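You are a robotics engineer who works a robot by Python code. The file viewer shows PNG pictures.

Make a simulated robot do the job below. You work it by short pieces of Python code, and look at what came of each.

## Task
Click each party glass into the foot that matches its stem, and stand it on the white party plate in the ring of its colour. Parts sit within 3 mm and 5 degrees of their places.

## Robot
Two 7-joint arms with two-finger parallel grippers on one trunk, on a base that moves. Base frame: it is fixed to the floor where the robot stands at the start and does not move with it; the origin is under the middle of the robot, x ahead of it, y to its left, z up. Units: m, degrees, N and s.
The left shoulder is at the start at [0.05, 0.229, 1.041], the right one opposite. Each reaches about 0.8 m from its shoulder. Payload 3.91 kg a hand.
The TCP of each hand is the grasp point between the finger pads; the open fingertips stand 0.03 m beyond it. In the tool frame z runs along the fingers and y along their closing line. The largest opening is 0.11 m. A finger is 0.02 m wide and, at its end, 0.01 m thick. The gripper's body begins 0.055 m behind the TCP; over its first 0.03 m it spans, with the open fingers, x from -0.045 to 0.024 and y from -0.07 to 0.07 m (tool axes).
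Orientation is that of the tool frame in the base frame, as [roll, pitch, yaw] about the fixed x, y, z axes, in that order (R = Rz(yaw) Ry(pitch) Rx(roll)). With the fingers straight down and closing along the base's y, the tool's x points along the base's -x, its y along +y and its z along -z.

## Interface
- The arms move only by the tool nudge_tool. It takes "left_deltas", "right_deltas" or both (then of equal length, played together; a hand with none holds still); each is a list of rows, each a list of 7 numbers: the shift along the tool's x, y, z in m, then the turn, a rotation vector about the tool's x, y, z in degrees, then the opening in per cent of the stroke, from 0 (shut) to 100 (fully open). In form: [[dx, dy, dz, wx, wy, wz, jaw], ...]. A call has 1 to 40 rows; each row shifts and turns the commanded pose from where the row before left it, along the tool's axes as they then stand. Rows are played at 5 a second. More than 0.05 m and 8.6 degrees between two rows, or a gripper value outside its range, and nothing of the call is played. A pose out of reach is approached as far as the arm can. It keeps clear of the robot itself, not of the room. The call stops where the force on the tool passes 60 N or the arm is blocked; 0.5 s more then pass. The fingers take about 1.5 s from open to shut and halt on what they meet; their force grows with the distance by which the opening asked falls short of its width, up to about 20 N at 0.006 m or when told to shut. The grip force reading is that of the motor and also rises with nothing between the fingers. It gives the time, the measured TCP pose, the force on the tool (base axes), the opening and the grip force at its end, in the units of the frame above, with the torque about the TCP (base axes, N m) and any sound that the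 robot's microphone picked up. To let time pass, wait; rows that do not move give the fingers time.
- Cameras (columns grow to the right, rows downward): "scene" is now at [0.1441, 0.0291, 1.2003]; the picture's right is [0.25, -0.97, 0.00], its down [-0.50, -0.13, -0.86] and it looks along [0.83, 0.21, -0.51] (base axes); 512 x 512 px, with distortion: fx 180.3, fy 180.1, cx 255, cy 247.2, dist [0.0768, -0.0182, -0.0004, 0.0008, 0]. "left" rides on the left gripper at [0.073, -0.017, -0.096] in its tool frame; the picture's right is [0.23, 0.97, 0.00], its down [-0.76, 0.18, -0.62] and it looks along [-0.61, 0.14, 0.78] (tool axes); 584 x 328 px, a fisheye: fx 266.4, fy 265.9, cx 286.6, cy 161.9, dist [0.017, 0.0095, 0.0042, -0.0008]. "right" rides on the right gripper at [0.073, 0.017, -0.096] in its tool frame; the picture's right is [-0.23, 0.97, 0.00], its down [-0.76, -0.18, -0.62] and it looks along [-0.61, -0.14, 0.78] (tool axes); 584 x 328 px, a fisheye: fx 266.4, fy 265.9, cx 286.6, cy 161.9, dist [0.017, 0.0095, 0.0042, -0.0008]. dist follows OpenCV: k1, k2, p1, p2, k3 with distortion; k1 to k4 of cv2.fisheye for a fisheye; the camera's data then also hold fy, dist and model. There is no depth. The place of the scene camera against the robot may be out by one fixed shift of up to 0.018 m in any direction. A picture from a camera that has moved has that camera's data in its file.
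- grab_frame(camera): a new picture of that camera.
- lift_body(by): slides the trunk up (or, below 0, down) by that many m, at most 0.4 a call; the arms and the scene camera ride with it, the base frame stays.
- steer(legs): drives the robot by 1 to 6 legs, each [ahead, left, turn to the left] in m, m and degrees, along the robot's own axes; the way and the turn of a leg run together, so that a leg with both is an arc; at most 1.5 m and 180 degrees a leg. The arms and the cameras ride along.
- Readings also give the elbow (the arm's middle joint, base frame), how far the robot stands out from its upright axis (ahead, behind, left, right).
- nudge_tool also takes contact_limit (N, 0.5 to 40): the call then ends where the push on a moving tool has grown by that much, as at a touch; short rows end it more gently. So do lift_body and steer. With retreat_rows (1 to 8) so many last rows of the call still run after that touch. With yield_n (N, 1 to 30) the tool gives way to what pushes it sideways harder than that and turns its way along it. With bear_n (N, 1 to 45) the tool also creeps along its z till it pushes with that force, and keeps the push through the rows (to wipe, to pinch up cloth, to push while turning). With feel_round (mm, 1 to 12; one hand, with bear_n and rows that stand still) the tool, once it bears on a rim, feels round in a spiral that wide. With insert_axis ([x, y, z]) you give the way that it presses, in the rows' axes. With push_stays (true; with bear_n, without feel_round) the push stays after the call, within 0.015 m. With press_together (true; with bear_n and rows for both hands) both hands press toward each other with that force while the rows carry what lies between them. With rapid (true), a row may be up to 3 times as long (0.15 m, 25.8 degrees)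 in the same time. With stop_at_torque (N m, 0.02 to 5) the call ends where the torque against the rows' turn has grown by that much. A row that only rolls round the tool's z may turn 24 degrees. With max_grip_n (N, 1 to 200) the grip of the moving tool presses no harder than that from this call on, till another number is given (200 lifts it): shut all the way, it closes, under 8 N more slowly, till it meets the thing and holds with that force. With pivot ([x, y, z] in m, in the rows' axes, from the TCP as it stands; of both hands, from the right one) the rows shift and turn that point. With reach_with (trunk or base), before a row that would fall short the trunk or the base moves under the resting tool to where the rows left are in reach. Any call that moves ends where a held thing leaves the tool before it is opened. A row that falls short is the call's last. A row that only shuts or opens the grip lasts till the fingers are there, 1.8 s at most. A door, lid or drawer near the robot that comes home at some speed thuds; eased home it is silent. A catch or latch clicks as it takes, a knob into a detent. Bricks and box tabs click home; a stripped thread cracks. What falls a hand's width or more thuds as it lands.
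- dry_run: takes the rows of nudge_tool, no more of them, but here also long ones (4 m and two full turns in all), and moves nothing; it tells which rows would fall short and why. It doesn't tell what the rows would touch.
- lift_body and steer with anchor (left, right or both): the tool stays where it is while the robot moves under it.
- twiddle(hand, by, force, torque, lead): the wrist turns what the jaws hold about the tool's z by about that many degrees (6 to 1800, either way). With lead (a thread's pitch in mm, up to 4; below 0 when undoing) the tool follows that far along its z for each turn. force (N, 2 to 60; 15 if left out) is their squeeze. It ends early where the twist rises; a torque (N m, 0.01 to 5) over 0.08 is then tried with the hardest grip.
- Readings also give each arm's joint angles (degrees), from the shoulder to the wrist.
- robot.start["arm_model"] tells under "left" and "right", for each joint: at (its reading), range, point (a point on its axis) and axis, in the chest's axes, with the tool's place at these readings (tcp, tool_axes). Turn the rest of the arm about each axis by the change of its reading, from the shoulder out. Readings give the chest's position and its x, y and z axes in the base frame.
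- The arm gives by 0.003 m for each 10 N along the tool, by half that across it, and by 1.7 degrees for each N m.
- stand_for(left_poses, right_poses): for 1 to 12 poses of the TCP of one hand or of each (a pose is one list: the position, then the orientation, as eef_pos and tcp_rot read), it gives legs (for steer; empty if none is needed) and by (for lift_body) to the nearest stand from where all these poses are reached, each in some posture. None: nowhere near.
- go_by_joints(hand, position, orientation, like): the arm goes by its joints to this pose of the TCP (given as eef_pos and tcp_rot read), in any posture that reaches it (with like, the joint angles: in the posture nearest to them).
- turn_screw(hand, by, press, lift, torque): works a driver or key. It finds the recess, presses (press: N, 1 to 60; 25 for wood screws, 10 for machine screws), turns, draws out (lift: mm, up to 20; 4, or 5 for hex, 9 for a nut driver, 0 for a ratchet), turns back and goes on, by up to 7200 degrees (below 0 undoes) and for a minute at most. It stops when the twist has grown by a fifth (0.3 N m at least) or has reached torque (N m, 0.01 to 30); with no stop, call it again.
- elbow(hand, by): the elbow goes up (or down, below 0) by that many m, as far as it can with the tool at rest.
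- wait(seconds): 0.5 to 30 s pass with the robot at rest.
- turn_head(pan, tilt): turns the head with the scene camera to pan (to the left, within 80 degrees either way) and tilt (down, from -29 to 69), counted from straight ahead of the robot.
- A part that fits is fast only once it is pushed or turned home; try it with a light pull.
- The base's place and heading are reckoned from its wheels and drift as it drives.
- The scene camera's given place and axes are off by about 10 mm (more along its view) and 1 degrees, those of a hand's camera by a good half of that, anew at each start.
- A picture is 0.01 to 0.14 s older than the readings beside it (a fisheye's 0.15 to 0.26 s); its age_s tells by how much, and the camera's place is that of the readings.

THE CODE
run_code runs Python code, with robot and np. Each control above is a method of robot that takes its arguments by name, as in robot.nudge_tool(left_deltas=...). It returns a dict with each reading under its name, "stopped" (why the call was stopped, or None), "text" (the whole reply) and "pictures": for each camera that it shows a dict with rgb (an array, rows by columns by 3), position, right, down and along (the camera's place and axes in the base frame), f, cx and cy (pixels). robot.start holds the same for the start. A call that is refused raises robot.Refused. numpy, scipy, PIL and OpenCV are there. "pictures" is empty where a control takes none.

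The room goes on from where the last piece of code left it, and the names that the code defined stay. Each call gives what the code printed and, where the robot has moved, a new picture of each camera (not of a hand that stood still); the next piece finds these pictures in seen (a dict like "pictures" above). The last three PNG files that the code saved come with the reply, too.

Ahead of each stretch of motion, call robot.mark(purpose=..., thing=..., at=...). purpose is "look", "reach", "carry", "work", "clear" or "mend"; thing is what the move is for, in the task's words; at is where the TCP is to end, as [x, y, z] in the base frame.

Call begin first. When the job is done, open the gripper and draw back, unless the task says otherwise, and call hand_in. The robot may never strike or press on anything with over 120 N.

Request:
begin()

```text
The code runs in /workdir/runs/start0.
clock: 0.0
left_eef_pos: [0.4396, 0.2894, 1.0531]
left_tcp_rot: [-180.0, -0.1, 180.0]
left_wrist_force: [0.3, 0.2, 0.2]
left_ft_torque: [0.02, 0.0, 0.03]
left_gripper_width: 0.1099
left_grasp_force: 0.0
left_joint angles: [109.6, 53.8, -79.2, 94.7, 105.0, -115.2, 45.4]
left_elbow: [0.2354, 0.4678, 1.1106]
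right_eef_pos: [0.4155, -0.0345, 1.119]
right_tcp_rot: [180.0, 0.1, -180.0]
right_wrist_force: [0.6, 0.1, -0.1]
right_ft_torque: [-0.01, -0.02, 0.01]
right_gripper_width: 0.1103
right_grasp_force: 0.1
right_joint angles: [114.9, 14.4, -73.4, 80.0, -68.0, 115.2, -105.8]
right_elbow: [0.3215, -0.2869, 1.1739]
trunk travel left (down, up): [-0.261, 0.242]
robot x, y, heading: [-0.0041, 0.0026, 0.2]
stands out: [0.487, 0.295, 0.534, 0.355]
chest position: [-0.0004, 0.0003, 1.0403]
chest axes: [[1.0, 0.0, 0.0], [0.0, 1.0, 0.0], [0.0, 0.0, 1.0]]
head pan, tilt: [14.2, 30.8]
at 0 s; pictures: scene, right, left
```

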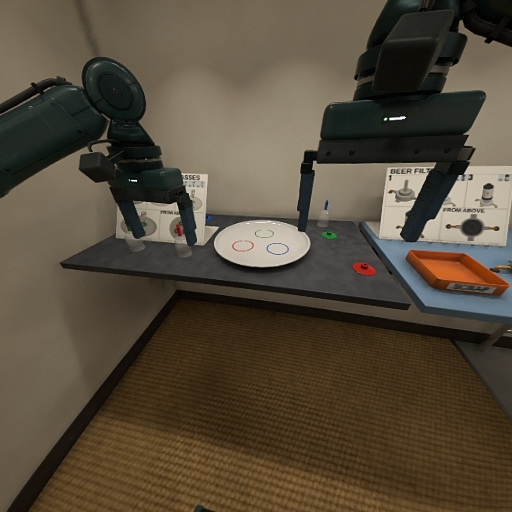

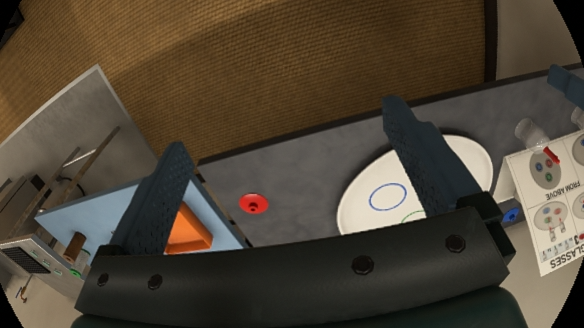

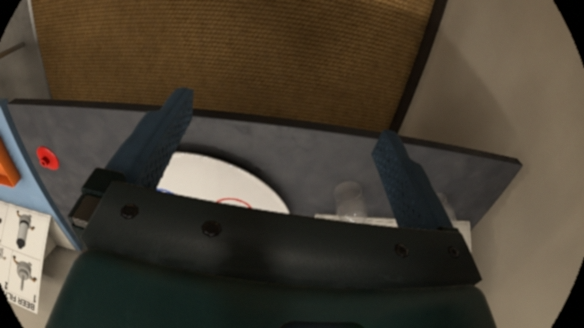

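```python
from PIL import Image
import cv2, os
print(robot.start.keys())
for k,v in robot.start['pictures'].items():
    print(k,{a:b for a,b in v.items() if a!='rgb'})
print(robot.start['arm_model'])
def up(p,name,box=None,s=3):
    im=Image.fromarray(np.asarray(p['rgb']).astype(np.uint8))
    if box: im=im.crop(box)
    im=im.resize((int(im.width*s),int(im.height*s)),Image.BICUBIC); im.save(name)
P=robot.start['pictures']
up(P['scene'],'a.png',(50,150,300,300),5)
up(P['scene'],'b.png',(280,150,512,330),5)
up(P['right'],'c.png',(400,60,584,300),5)
print([m for m in dir(robot) if not m.startswith('_')])
```

```text
dict_keys(['stopped', 'text', 'clock', 'left_eef_pos', 'left_tcp_rot', 'left_wrist_force', 'left_ft_torque', 'left_gripper_width', 'left_grasp_force', 'left_joint angles', 'left_elbow', 'right_eef_pos', 'right_tcp_rot', 'right_wrist_force', 'right_ft_torque', 'right_gripper_width', 'right_grasp_force', 'right_joint angles', 'right_elbow', 'trunk travel left (down, up)', 'robot x, y, heading', 'stands out', 'chest position', 'chest axes', 'head pan, tilt', 'pictures', 'arm_model'])
scene {'position': array([0.1441, 0.0291, 1.2003]), 'right': array([ 0.2458, -0.9693,  0.    ]), 'down': array([-0.4967, -0.126 , -0.8587]), 'along': array([ 0.8324,  0.2111, -0.5125]), 'f': 180.3, 'cx': 255.0, 'cy': 247.2, 'fy': 180.1, 'dist': array([ 0.0768, -0.0182, -0.0004,  0.0008,  0.    ]), 'model': 'radial', 'age_s': 0.082}
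right {'position': array([ 0.3425, -0.0178,  1.2139]), 'right': array([2.273e-01, 9.738e-01, 8.000e-04]), 'down': array([ 0.7609, -0.1781,  0.6239]), 'along': array([ 0.6077, -0.1411, -0.7815]), 'f': 266.4, 'cx': 286.6, 'cy': 161.9, 'fy': 265.9, 'dist': array([ 0.017 ,  0.0095,  0.0042, -0.0008]), 'model': 'fisheye', 'age_s': 0.231}
left {'position': array([0.3671, 0.2731, 1.1475]), 'right': array([-2.278e-01,  9.737e-01,  9.000e-04]), 'down': array([0.7609, 0.1775, 0.6241]), 'along': array([ 0.6075,  0.1428, -0.7814]), 'f': 266.4, 'cx': 286.6, 'cy': 161.9, 'fy': 265.9, 'dist': array([ 0.017 ,  0.0095,  0.0042, -0.0008]), 'model': 'fisheye', 'age_s': 0.175}
{'left': {'at': [109.59, 53.79, -79.16, 94.67, 104.96, -115.17, 45.4], 'range': [[-66.0, 170.0], [-23.0, 147.0], [-147.0, 147.0], [2.0, 144.0], [-164.0, 164.0], [-115.0, 115.0], [-172.0, 172.0]], 'point': [[0.05, 0.1646, 0.0], [0.05, 0.229, 0.0], [0.1018, 0.304, 0.0184], [0.2362, 0.4675, 0.0703], [0.3095, 0.4208, 0.1158], [0.4392, 0.2895, 0.2025], [0.4392, 0.2895, 0.1475]], 'axis': [[0.0, -1.0, 0.0], [-0.3353, 0.0, 0.9421], [-0.5565, -0.8069, -0.1981], [0.4723, -0.1111, -0.8744], [-0.636, 0.644, -0.4253], [-0.7116, -0.7026, 0.0002], [0.0001, 0.0002, 1.0]], 'slides': [False, False, False, False, False, False, False], 'tcp': [0.4392, 0.2894, 0.0125], 'tool_axes': [[-1.0, -0.0005, 0.0001], [-0.0005, 1.0, -0.0002], [-0.0001, -0.0002, -1.0]]}, 'right': {'at': [114.93, 14.42, -73.38, 80.03, -67.96, 115.16, -105.8], 'range': [[-66.0, 170.0], [-23.0, 147.0], [-147.0, 147.0], [2.0, 144.0], [-164.0, 164.0], [-115.0, 115.0], [-172.0, 172.0]], 'point': [[0.05, -0.1646, 0.0], [0.05, -0.229, 0.0], [0.1317, -0.2522, 0.038], [0.3242, -0.2876, 0.1337], [0.3648, -0.2121, 0.1814], [0.4151, -0.0345, 0.2681], [0.4151, -0.0345, 0.2131]], 'axis':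 [[0.0, -1.0, 0.0], [0.4215, 0.0, -0.9068], [0.8783, -0.2489, 0.4082], [-0.4684, -0.277, 0.8389], [0.2464, 0.8709, 0.4252], [-0.9622, 0.2723, 0.0], [0.0, 0.0, -1.0]], 'slides': [False, False, False, False, False, False, False], 'tcp': [0.4151, -0.0345, 0.0781], 'tool_axes': [[-1.0, 0.0001, 0.0], [0.0001, 1.0, 0.0], [0.0, 0.0, -1.0]]}}
['Refused', 'start']
at 0 s; pictures: a.png, b.png, c.png
```

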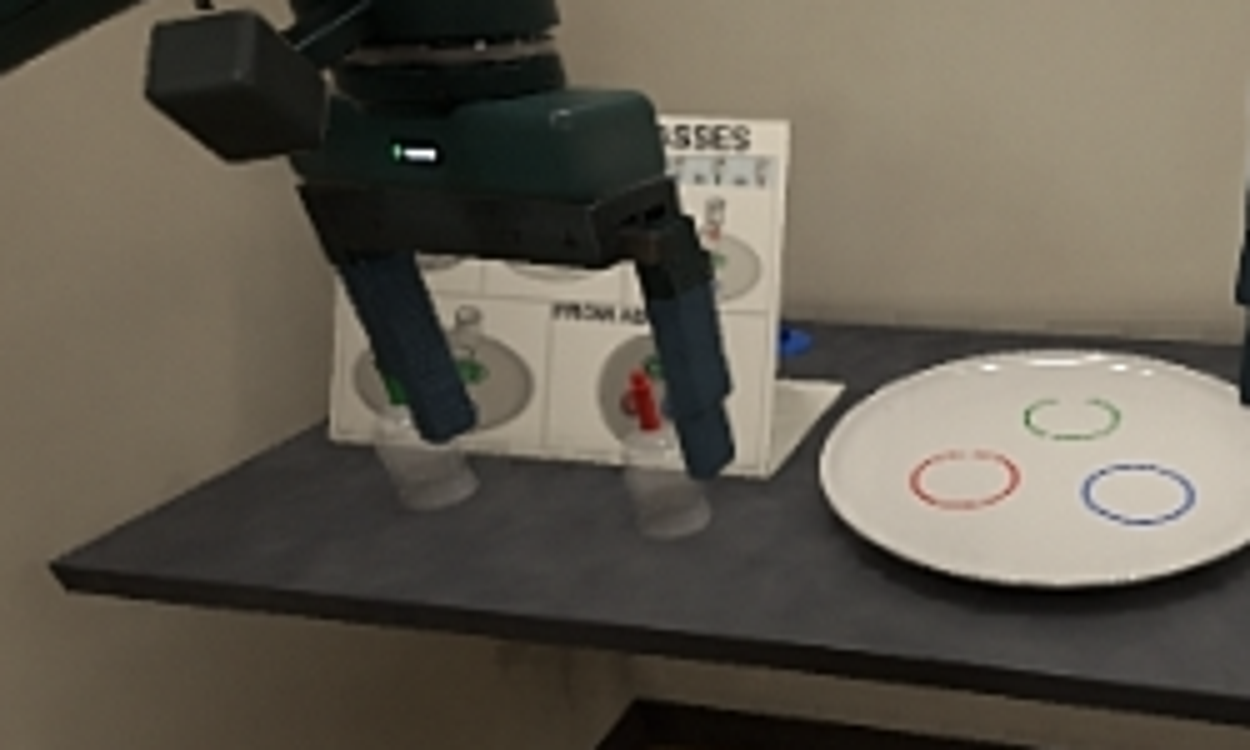

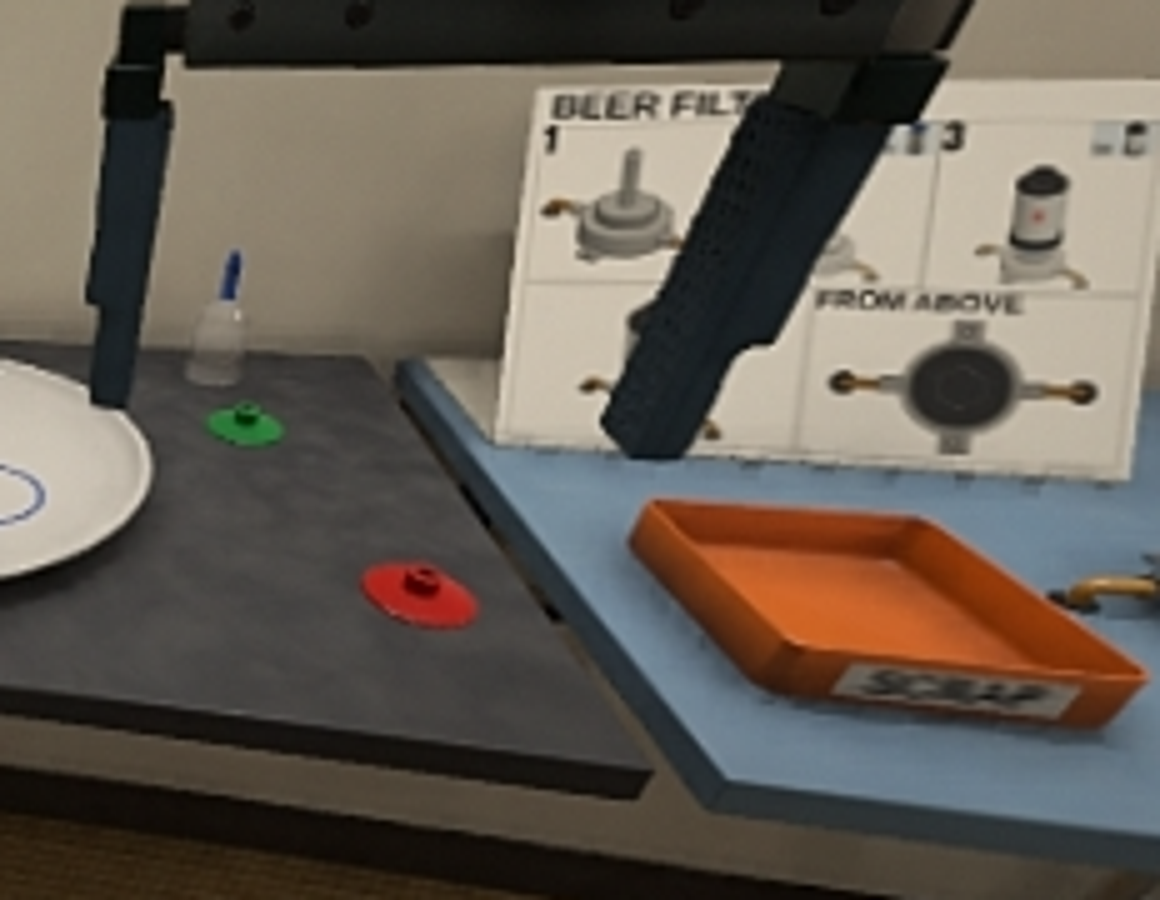

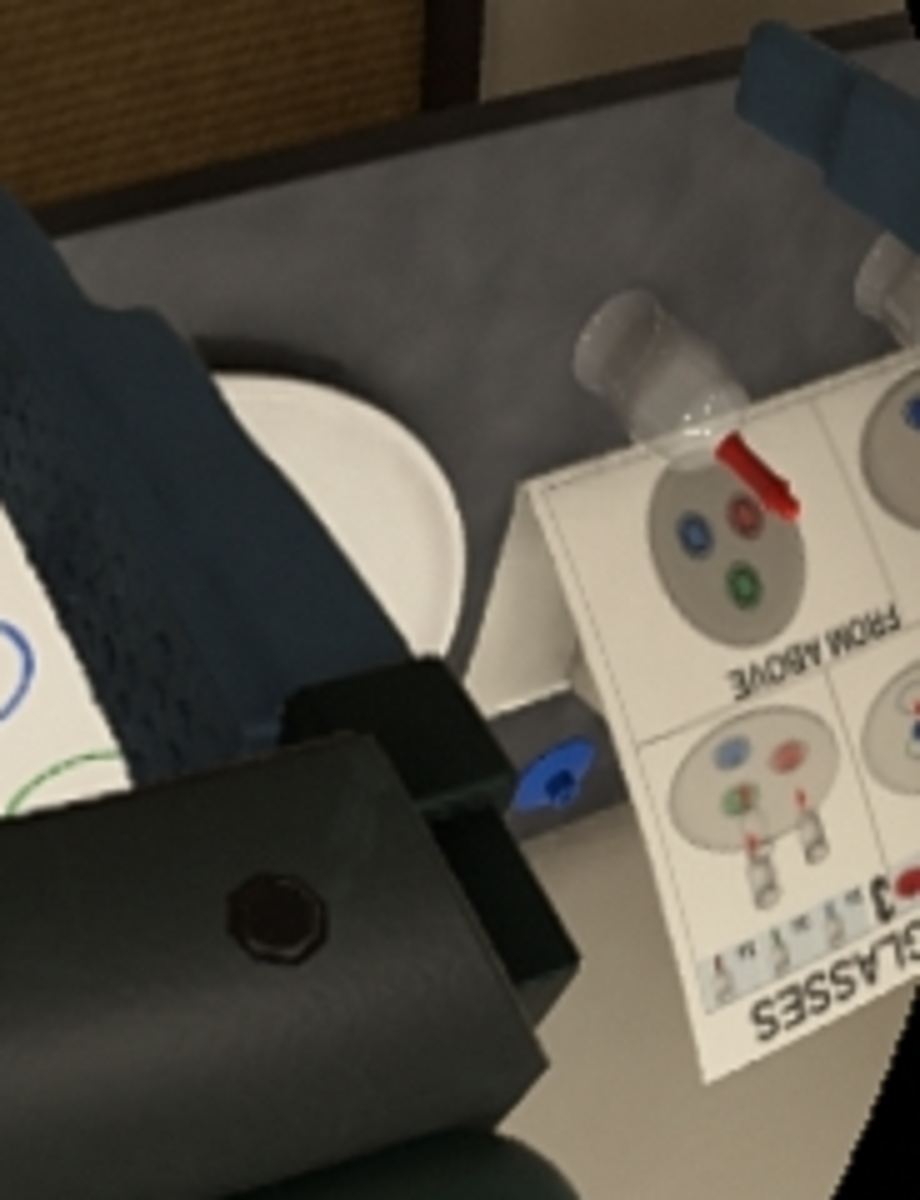

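```python
from scipy.spatial.transform import Rotation as Rot
from scipy.optimize import least_squares
np.set_printoptions(precision=4,suppress=True,linewidth=150)
def Kof(p): return np.array([[p['f'],0,p['cx']],[0,p.get('fy',p['f']),p['cy']],[0,0,1.]])
def Rc(p): return np.array([p['right'],p['down'],p['along']]).T
def ray(p,uv):
    uv=np.array(uv,float).reshape(-1,1,2)
    if p['model']=='fisheye': n=cv2.fisheye.undistortPoints(uv,Kof(p),np.array(p['dist'],float))
    else: n=cv2.undistortPointsIter(uv,Kof(p),np.array(p['dist'],float),None,None,(3,100,1e-9))
    n=n.reshape(-1,2); d=np.c_[n,np.ones(len(n))]@Rc(p).T
    d/=np.linalg.norm(d,axis=1)[:,None]
    return d if len(d)>1 else d[0]
def proj(p,X):
    X=np.array(X,float).reshape(-1,3); Xc=(X-p['position'])@Rc(p)
    if p['model']=='fisheye':
        r=np.hypot(Xc[:,0],Xc[:,1]); th=np.arctan2(r,Xc[:,2]); k=p['dist']
        td=th*(1+k[0]*th**2+k[1]*th**4+k[2]*th**6+k[3]*th**8)
        uv=np.c_[p['f']*td*Xc[:,0]/np.maximum(r,1e-12)+p['cx'],p['fy']*td*Xc[:,1]/np.maximum(r,1e-12)+p['cy']]
    else:
        uv=cv2.projectPoints(Xc.reshape(-1,1,3),np.zeros(3),np.zeros(3),Kof(p),np.array(p['dist'],float))[0].reshape(-1,2)
    return uv if len(uv)>1 else uv[0]
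def onz(p,uv,z):
    d=ray(p,uv); o=p['position']
    if d.ndim==1: return o+d*(z-o[2])/d[2]
    return o+d*((z-o[2])/d[:,2])[:,None]
def tri(obs):
    A=np.zeros((3,3));b=np.zeros(3)
    for p,uv in obs:
        d=ray(p,uv);M=np.eye(3)-np.outer(d,d);A+=M;b+=M@p['position']
    X=np.linalg.solve(A,b)
    return X,[np.round(proj(p,X)-uv,1) for p,uv in obs]
S,R,L=P['scene'],P['right'],P['left']
print('red foot',tri([(S,(364,269)),(R,(254,204)),(L,(48,158))]))
print('red foot RL',tri([(R,(254,204)),(L,(48,158))]))
print('blue ring',tri([(S,(277.6,248.8)),(R,(387.5,197))]))
print('corner near right',tri([(S,(410.5,304)),(R,(197.5,165)),(L,(8,103))]))
print('corner near left',tri([(S,(60.5,263)),(L,(522,166))]))
print('red stem top',tri([(S,(177.6,224.5)),(R,(559,163))]))
print('blue foot',tri([(S,(207.5,218)),(R,(511,215))]))
up(R,'a.png',None,2.5);up(L,'b.png',None,2.5);up(S,'c.png',None,2.5)
```

```text
red foot (array([ 0.7813, -0.2159,  0.776 ]), [array([-4.4, -1. ]), array([-6. , -2.6]), array([-0.6,  2.5])])
red foot RL (array([ 0.766 , -0.1956,  0.792 ]), [array([-0.6, -3.2]), array([-0.5,  3.2])])
blue ring (array([0.8102, 0.105 , 0.8032]), [array([-1.6, -1.5]), array([-3.5, -1.6])])
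corner near right (array([ 0.6448, -0.3081,  0.7666]), [array([-5.9, -1.7]), array([-6.3, -1.9]), array([0.1, 1.7])])
corner near left (array([0.5409, 0.9039, 0.7718]), [array([-0.4, -0.1]), array([-0.4, -0.1])])
red stem top (array([0.6941, 0.4751, 0.9238]), [array([-0.9, -1.5]), array([-2.3, -1.7])])
blue foot (array([0.9601, 0.4988, 0.8472]), [array([-0.7, -1.3]), array([-1.8, -1.6])])
at 0 s; pictures: a.png, b.png, c.png
```

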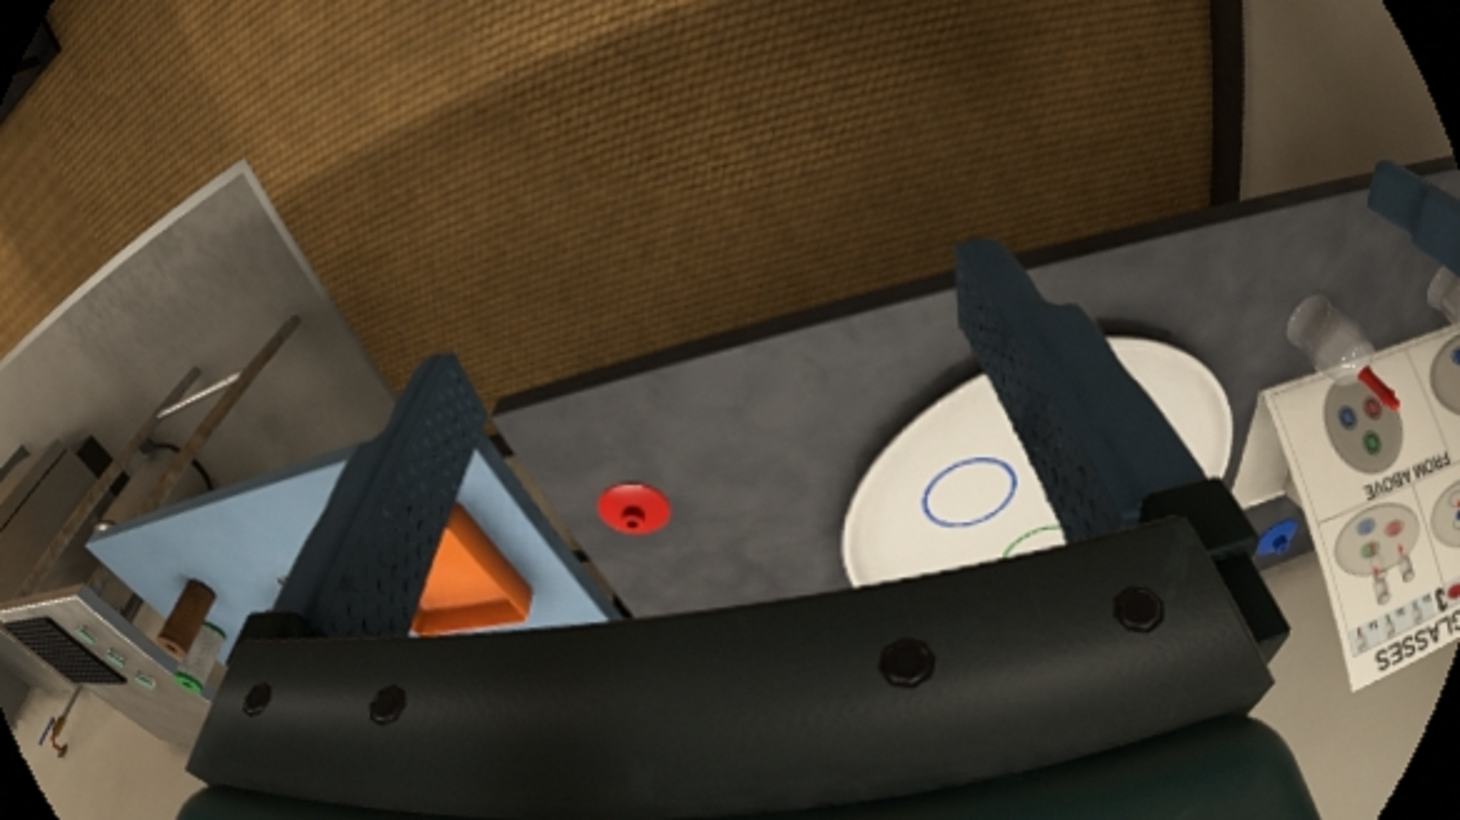

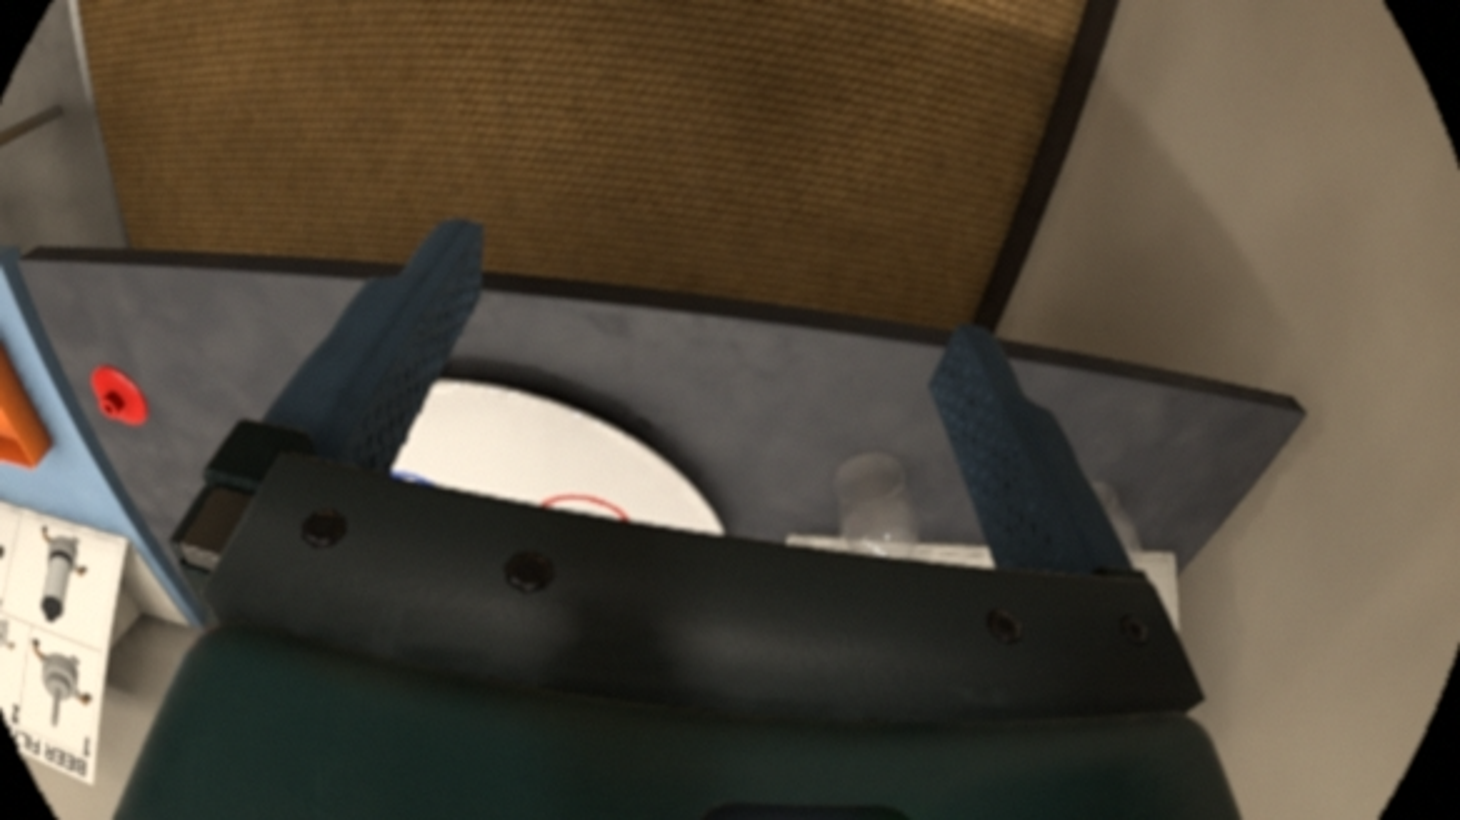

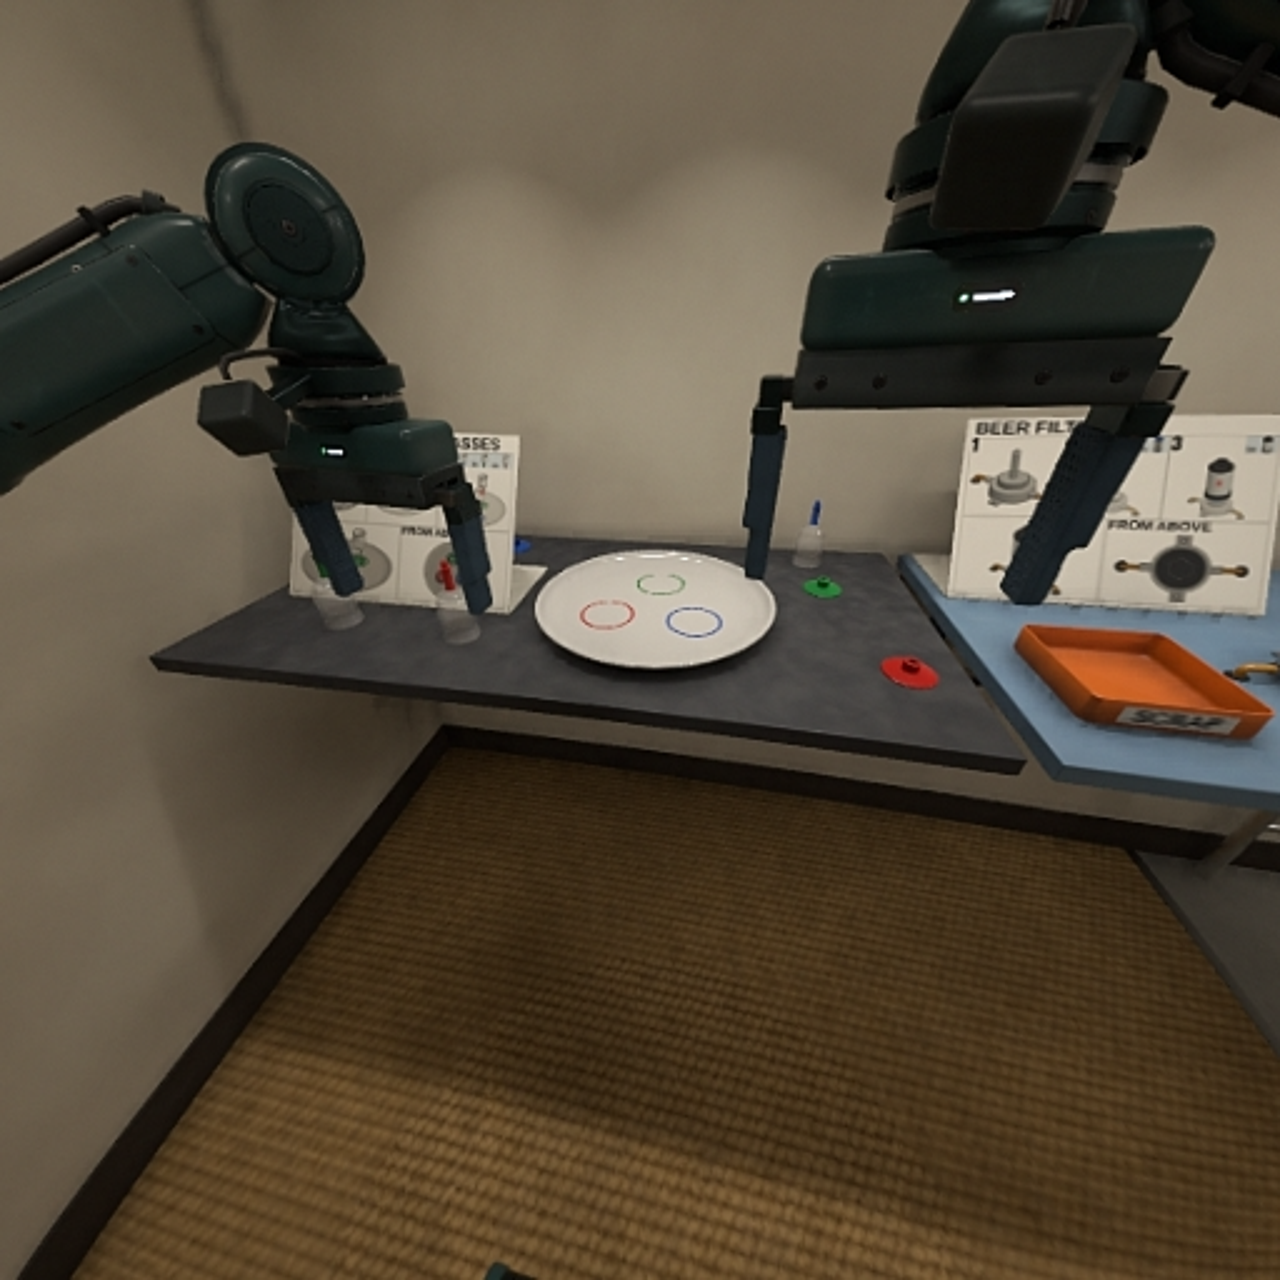

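```python
pts={'red foot':(364,269),'green foot':(329,235.3),'blue glass':(322.7,225.5),'blue foot':(207.5,218.5),'red glass':(184.5,253.5),'green glass':(137.5,247.5),'red ring':(243,246),'blue ring':(277.6,248.8),'green ring':(264.3,233.7),'cNL':(60.5,263),'cNR':(410.5,304),'cFR':(352,221.5),'cardL':(116,237.5),'cardR':(203.5,245),'cardback':(219,226.5),'plateL':(214,243),'plateR':(310.5,243),'plateN':(262,267),'plateF':(262,220)}
for z in (0.78,):
  for k,v in pts.items(): print(k,onz(S,v,z))
print(onz(R,[(239,203),(269,204),(254,193.5),(254,214.3)],0.785))
print(onz(R,[(369,201),(407,192),(388,183.5),(387,210.5)],0.79))
print(onz(R,[(511,215),(524,128),(580,116)],0.785))
print(onz(L,[(334,192),(362,192)],0.785))
f=[robot.grab_frame(camera='scene') for i in range(2)]
print(f[0].keys(), f[0]['text'])
print(np.std(f[0]['pictures']['scene']['rgb'].astype(float)-f[1]['pictures']['scene']['rgb']))
```

```text
red foot [ 0.7729 -0.2273  0.78  ]
green foot [ 1.0318 -0.1304  0.78  ]
blue glass [ 1.1507 -0.1076  0.78  ]
blue foot [1.089  0.5701 0.78  ]
red glass [0.7022 0.4801 0.78  ]
green glass [0.6964 0.7047 0.78  ]
red ring [0.8236 0.2584 0.78  ]
blue ring [0.838  0.1007 0.78  ]
green ring [0.9715 0.1891 0.78  ]
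cNL [0.533  0.8848 0.78  ]
cNR [ 0.6265 -0.3106  0.78  ]
cFR [ 1.2475 -0.272   0.78  ]
cardL [0.7503 0.8726 0.78  ]
cardR [0.7875 0.4376 0.78  ]
cardback [0.9969 0.4536 0.78  ]
plateL [0.8167 0.3992 0.78  ]
plateR [ 0.9281 -0.0409  0.78  ]
plateN [0.6895 0.1397 0.78  ]
plateF [1.1499 0.2404 0.78  ]
[[ 0.773  -0.2351  0.785 ]
 [ 0.7917 -0.1653  0.785 ]
 [ 0.7496 -0.1894  0.785 ]
 [ 0.8207 -0.2125  0.785 ]]
[[0.835  0.0715 0.79  ]
 [0.8297 0.1685 0.79  ]
 [0.7871 0.1179 0.79  ]
 [0.8853 0.119  0.79  ]]
[[1.079  0.6014 0.785 ]
 [0.7049 0.4944 0.785 ]
 [0.7027 0.7371 0.785 ]]
[[0.7011 0.4462 0.785 ]
 [0.6894 0.5021 0.785 ]]
dict_keys(['stopped', 'text', 'taken', 'pictures']) taken
1.0945210001651466
at 0 s; pictures: none, as the robot has not moved
```

```python
def Rm(rpy): return Rot.from_euler('xyz',rpy,degrees=True).as_matrix()
def rpy(M): return Rot.from_matrix(M).as_euler('xyz',degrees=True)
def Rz(a): return Rot.from_euler('z',a,degrees=True).as_matrix()
def Ry(a): return Rot.from_euler('y',a,degrees=True).as_matrix()
def Rx(a): return Rot.from_euler('x',a,degrees=True).as_matrix()
D0=np.diag([-1.,1,-1])
def down(yaw=0,tilt=0): return Rz(yaw)@Ry(-tilt)@D0   # tilt>0: fingers point ahead
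print(down(0,30))
def PP(p,M): return [float(x) for x in list(p)+list(rpy(M))]
def sf(**k):
    try:
        r=robot.stand_for(**k); print({a:b for a,b in r.items() if a not in('pictures','stopped')})
    except Exception as e: print('ERR',e)
for t in (0,20,40,60):
    print('blue glass',t); sf(right_poses=[PP((1.15,-0.1,0.91),down(0,t))])
for t in (0,20,40):
    print('blue foot',t); sf(left_poses=[PP((1.08,0.58,0.91),down(0,t))])
print('green foot'); sf(right_poses=[PP((1.03,-0.12,0.91),down(0,0))])
print('green glass'); sf(left_poses=[PP((0.7,0.72,0.91),down(0,0))])
print('red all'); sf(left_poses=[PP((0.7,0.48,0.91),down(0,0))],right_poses=[PP((0.78,-0.21,0.91),down(0,0)),PP((0.82,0.27,0.91),down(30,0))])
print(onz(S,(200,507),0.3),onz(S,(200,507),0.0))
print('wall corner floor',onz(S,(178,298),0),onz(S,(30,510),0),onz(S,(452,348),0))
```

```text
[[-0.866  0.     0.5  ]
 [ 0.     1.     0.   ]
 [-0.5    0.    -0.866]]
blue glass 0
{'text': 'legs: [[0.375, 0.0, 0.0], [0.0, 0.0, 60.0]]\nby: 0.0', 'legs': [[0.375, 0.0, 0.0], [0.0, 0.0, 60.0]], 'by': 0.0}
blue glass 20
{'text': 'legs: [[0.375, 0.0, 0.0], [0.0, 0.0, 60.0]]\nby: 0.0', 'legs': [[0.375, 0.0, 0.0], [0.0, 0.0, 60.0]], 'by': 0.0}
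blue glass 40
{'text': 'legs: [[0.45, 0.0, 0.0], [0.0, 0.0, 15.0]]\nby: 0.0', 'legs': [[0.45, 0.0, 0.0], [0.0, 0.0, 15.0]], 'by': 0.0}
blue glass 60
{'text': 'legs: [[0.45, 0.075, 0.0]]\nby: 0.0', 'legs': [[0.45, 0.075, 0.0]], 'by': 0.0}
blue foot 0
{'text': 'legs: [[0.375, 0.375, 0.0], [0.0, 0.0, -30.0]]\nby: 0.0', 'legs': [[0.375, 0.375, 0.0], [0.0, 0.0, -30.0]], 'by': 0.0}
blue foot 20
{'text': 'legs: [[0.375, 0.375, 0.0], [0.0, 0.0, -30.0]]\nby: 0.0', 'legs': [[0.375, 0.375, 0.0], [0.0, 0.0, -30.0]], 'by': 0.0}
blue foot 40
{'text': 'legs: [[0.45, 0.225, 0.0]]\nby: 0.0', 'legs': [[0.45, 0.225, 0.0]], 'by': 0.0}
green foot
{'text': 'legs: [[0.45, 0.0, 0.0], [0.0, 0.0, 15.0]]\nby: 0.0', 'legs': [[0.45, 0.0, 0.0], [0.0, 0.0, 15.0]], 'by': 0.0}
green glass
{'text': 'legs: [[0.3, 0.15, 0.0]]\nby: 0.0', 'legs': [[0.3, 0.15, 0.0]], 'by': 0.0}
red all
{'text': 'legs: [[0.375, 0.225, 0.0]]\nby: 0.0', 'legs': [[0.375, 0.225, 0.0]], 'by': 0.0}
[0.1971 0.2014 0.3   ] [0.2148 0.2588 0.    ]
wall corner floor [1.0898 0.9617 0.    ] [0.0376 0.8661 0.    ] [ 1.1713 -1.023   0.    ]
at 0 s; pictures: scene
```

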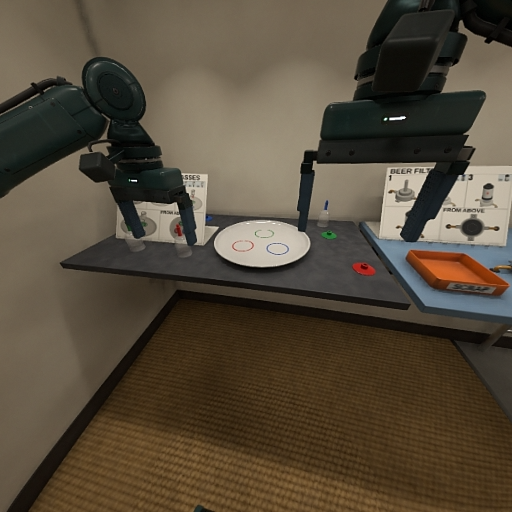

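```python
AM=robot.start['arm_model']
def fk(h,q,full=False):
    m=AM[h]; Rr=np.eye(3); t=np.zeros(3); pts=[]
    for i in range(7):
        a=np.array(m['axis'][i]);a=a/np.linalg.norm(a);p=np.array(m['point'][i])
        pts.append(Rr@p+t)
        Ri=Rot.from_rotvec(a*np.radians(q[i]-m['at'][i])).as_matrix()
        t=Rr@(p-Ri@p)+t; Rr=Rr@Ri
    out=(Rr@np.array(m['tcp'])+t,Rr@np.array(m['tool_axes']).T)
    return out+(np.array(pts),) if full else out
def ik(h,p,M,base=(0,0,0),cz=1.04,q0=None):
    B=Rz(base[2]); pc=B.T@(np.array(p)-[base[0],base[1],cz]); Mc=B.T@M
    rg=np.array(AM[h]['range']); q0=np.clip(np.array(AM[h]['at'] if q0 is None else q0),rg[:,0]+.1,rg[:,1]-.1)
    def f(q):
        a,b=fk(h,q); return np.r_[(a-pc)*1000,Rot.from_matrix(b@Mc.T).as_rotvec()*200,(q-q0)*0.01]
    r=least_squares(f,q0,bounds=(rg[:,0],rg[:,1]))
    e=f(r.x); el=B@fk(h,r.x,True)[2][3]+[base[0],base[1],cz]
    return np.round(r.x,0),round(np.linalg.norm(e[:3]),1),round(np.degrees(np.linalg.norm(e[3:6])/200),1),np.round(el,2)
print('card top',tri([(S,(207.8,174)),(R,(541,276))]),tri([(S,(203.7,245)),(R,(504.5,156.5)),(L,(314.5,214.5))]))
b=(0.31,0.2,0)
print('red glass',ik('left',(0.70,0.48,0.91),down(0),b))
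print('green glass',ik('left',(0.69,0.71,0.91),down(0),b))
print('red foot',ik('right',(0.77,-0.2,0.92),down(0),b))
print('red ring',ik('right',(0.82,0.27,0.93),down(0),b))
print('HO L',ik('left',(0.66,0.24,1.05),Rx(-90)@D0,b))
print('HO R',ik('right',(0.66,0.15,1.05),Rx(90)@D0,b))
b=(0.44,0.2,0)
print('green foot',ik('right',(1.02,-0.11,0.92),down(0),b))
print('green ring',ik('right',(0.96,0.2,0.93),down(0),b))
for t in (0,20,30,40): print('blue glass',t,ik('right',(1.12,-0.09,0.92),down(0,t),b))
print('blue foot',ik('left',(1.05,0.56,0.92),down(0),b,1.12))
print('blue ring',ik('left',(0.83,0.11,0.93),down(0),b,1.12))
```

```text
card top (array([0.8828, 0.4201, 1.0736]), [array([-0.2, -0.6]), array([-0.7, -0.8])]) (array([0.7565, 0.4211, 0.8048]), [array([-1., -1.]), array([-2.4, -2.2]), array([-0.4,  1.5])])
red glass (array([ 96.,  66., -86., 118.,  97., -98.,  53.]), np.float64(0.0), np.float64(0.0), array([0.5 , 0.7 , 1.06]))
green glass (array([  99.,   87.,  -89.,   96.,   92., -100.,    9.]), np.float64(0.0), np.float64(0.0), array([0.4 , 0.74, 1.05]))
red foot (array([  97.,   68.,  -86.,   93.,  -87.,  100., -155.]), np.float64(0.0), np.float64(0.0), array([ 0.49, -0.31,  1.06]))
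red ring (array([  99.,   -4.,  -88.,   57.,  -84.,   96., -118.]), np.float64(0.0), np.float64(0.0), array([0.66, 0.02, 1.09]))
HO L (array([ 57.,  56., -50., 129., 137., -32.,  41.]), np.float64(0.0), np.float64(0.0), array([0.52, 0.68, 0.95]))
HO R (array([  31.,   24.,  -11.,  129.,  -77.,   67., -115.]), np.float64(0.0), np.float64(0.0), array([ 0.52, -0.15,  0.81]))
green foot (array([  97.,   40.,  -88.,   63.,  -88.,   98., -156.]), np.float64(0.0), np.float64(0.0), array([ 0.74, -0.21,  1.07]))
green ring (array([  98.,    8.,  -87.,   68.,  -84.,   97., -119.]), np.float64(0.0), np.float64(0.0), array([ 0.8 , -0.05,  1.08]))
blue glass 0 (array([  97.,   16.,  -91.,   22.,  -90.,   92., -172.]), np.float64(16.3), np.float64(4.8), array([ 0.79, -0.1 ,  1.07]))
blue glass 20 (array([  96.,   30.,  -90.,   49.,  -95.,   77., -161.]), np.float64(0.0), np.float64(0.0), array([ 0.77, -0.17,  1.07]))
blue glass 30 (array([  95.,   38.,  -90.,   63., -102.,   67., -152.]), np.float64(0.0), np.float64(0.0), array([ 0.75, -0.2 ,  1.06]))
blue glass 40 (array([  93.,   43.,  -91.,   74., -111.,   58., -143.]), np.float64(0.0), np.float64(0.0), array([ 0.73, -0.23,  1.05]))
blue foot (array([ 89.,  36., -90.,  47.,  90., -89.,  11.]), np.float64(0.0), np.float64(0.0), array([0.75, 0.6 , 1.12]))
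blue ring (array([ 90.,   0., -89.,  88.,  89., -91.,  88.]), np.float64(0.0), np.float64(0.0), array([0.8 , 0.41, 1.12]))
at 0 s; pictures: none, as the robot has not moved
```

```python
LOG=[]
def brief(r):
    for k in r:
        if k in('pictures','text','chest axes','arm_model'): continue
        print(k,':',r[k])
def avg(cam,n=6):
    ps=[robot.grab_frame(camera=cam)['pictures'][cam] for i in range(n)]
    p=dict(ps[-1]); p['rgb']=np.mean([q['rgb'].astype(float) for q in ps],0); return p
def snap(name,cams=('scene','left','right')):
    d={c:avg(c) for c in cams}; d['st']=dict(ST); d['name']=name; SN[name]=d; return d
SN={}; ST={k:v for k,v in robot.start.items() if k not in('pictures','arm_model')}
snap('s0')
def upd(r):
    ST.update({k:v for k,v in r.items() if k!='pictures'}); return r
robot.mark(purpose='reach',thing='red party glass',at=[0.705,0.475,1.053])
r=upd(robot.steer(legs=[[0.265,0.185,0]])); brief(r)
d=snap('s1')
up(d['scene'],'a.png',None,2.5);up(d['left'],'b.png',None,2.5);up(d['right'],'c.png',None,2.5)
```

```text
stopped : None
clock : 2.5
left_eef_pos : [0.7035, 0.4723, 1.0529]
left_tcp_rot : [179.9, -0.1, 179.6]
left_wrist_force : [-0.1, -0.7, 0.5]
left_ft_torque : [-0.01, -0.02, 0.0]
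left_gripper_width : 0.1099
left_grasp_force : 0.1
left_joint angles : [109.6, 53.8, -79.2, 94.7, 105.0, -115.2, 45.4]
left_elbow : [0.4998, 0.6505, 1.1099]
right_eef_pos : [0.6777, 0.1486, 1.1179]
right_tcp_rot : [-180.0, 0.0, 179.6]
right_wrist_force : [0.1, -0.3, -0.1]
right_ft_torque : [-0.01, 0.03, 0.02]
right_gripper_width : 0.1103
right_grasp_force : 0.1
right_joint angles : [114.9, 14.4, -73.4, 80.0, -68.0, 115.2, -105.8]
right_elbow : [0.5835, -0.1039, 1.1739]
trunk travel left (down, up) : [-0.261, 0.242]
robot x, y, heading : [0.2622, 0.1838, -0.3]
stands out : [0.487, 0.295, 0.534, 0.355]
chest position : [0.2623, 0.1866, 1.0414]
head pan, tilt : [14.2, 30.8]
at 3 s; pictures: scene, right, left, a.png, b.png, c.png
```

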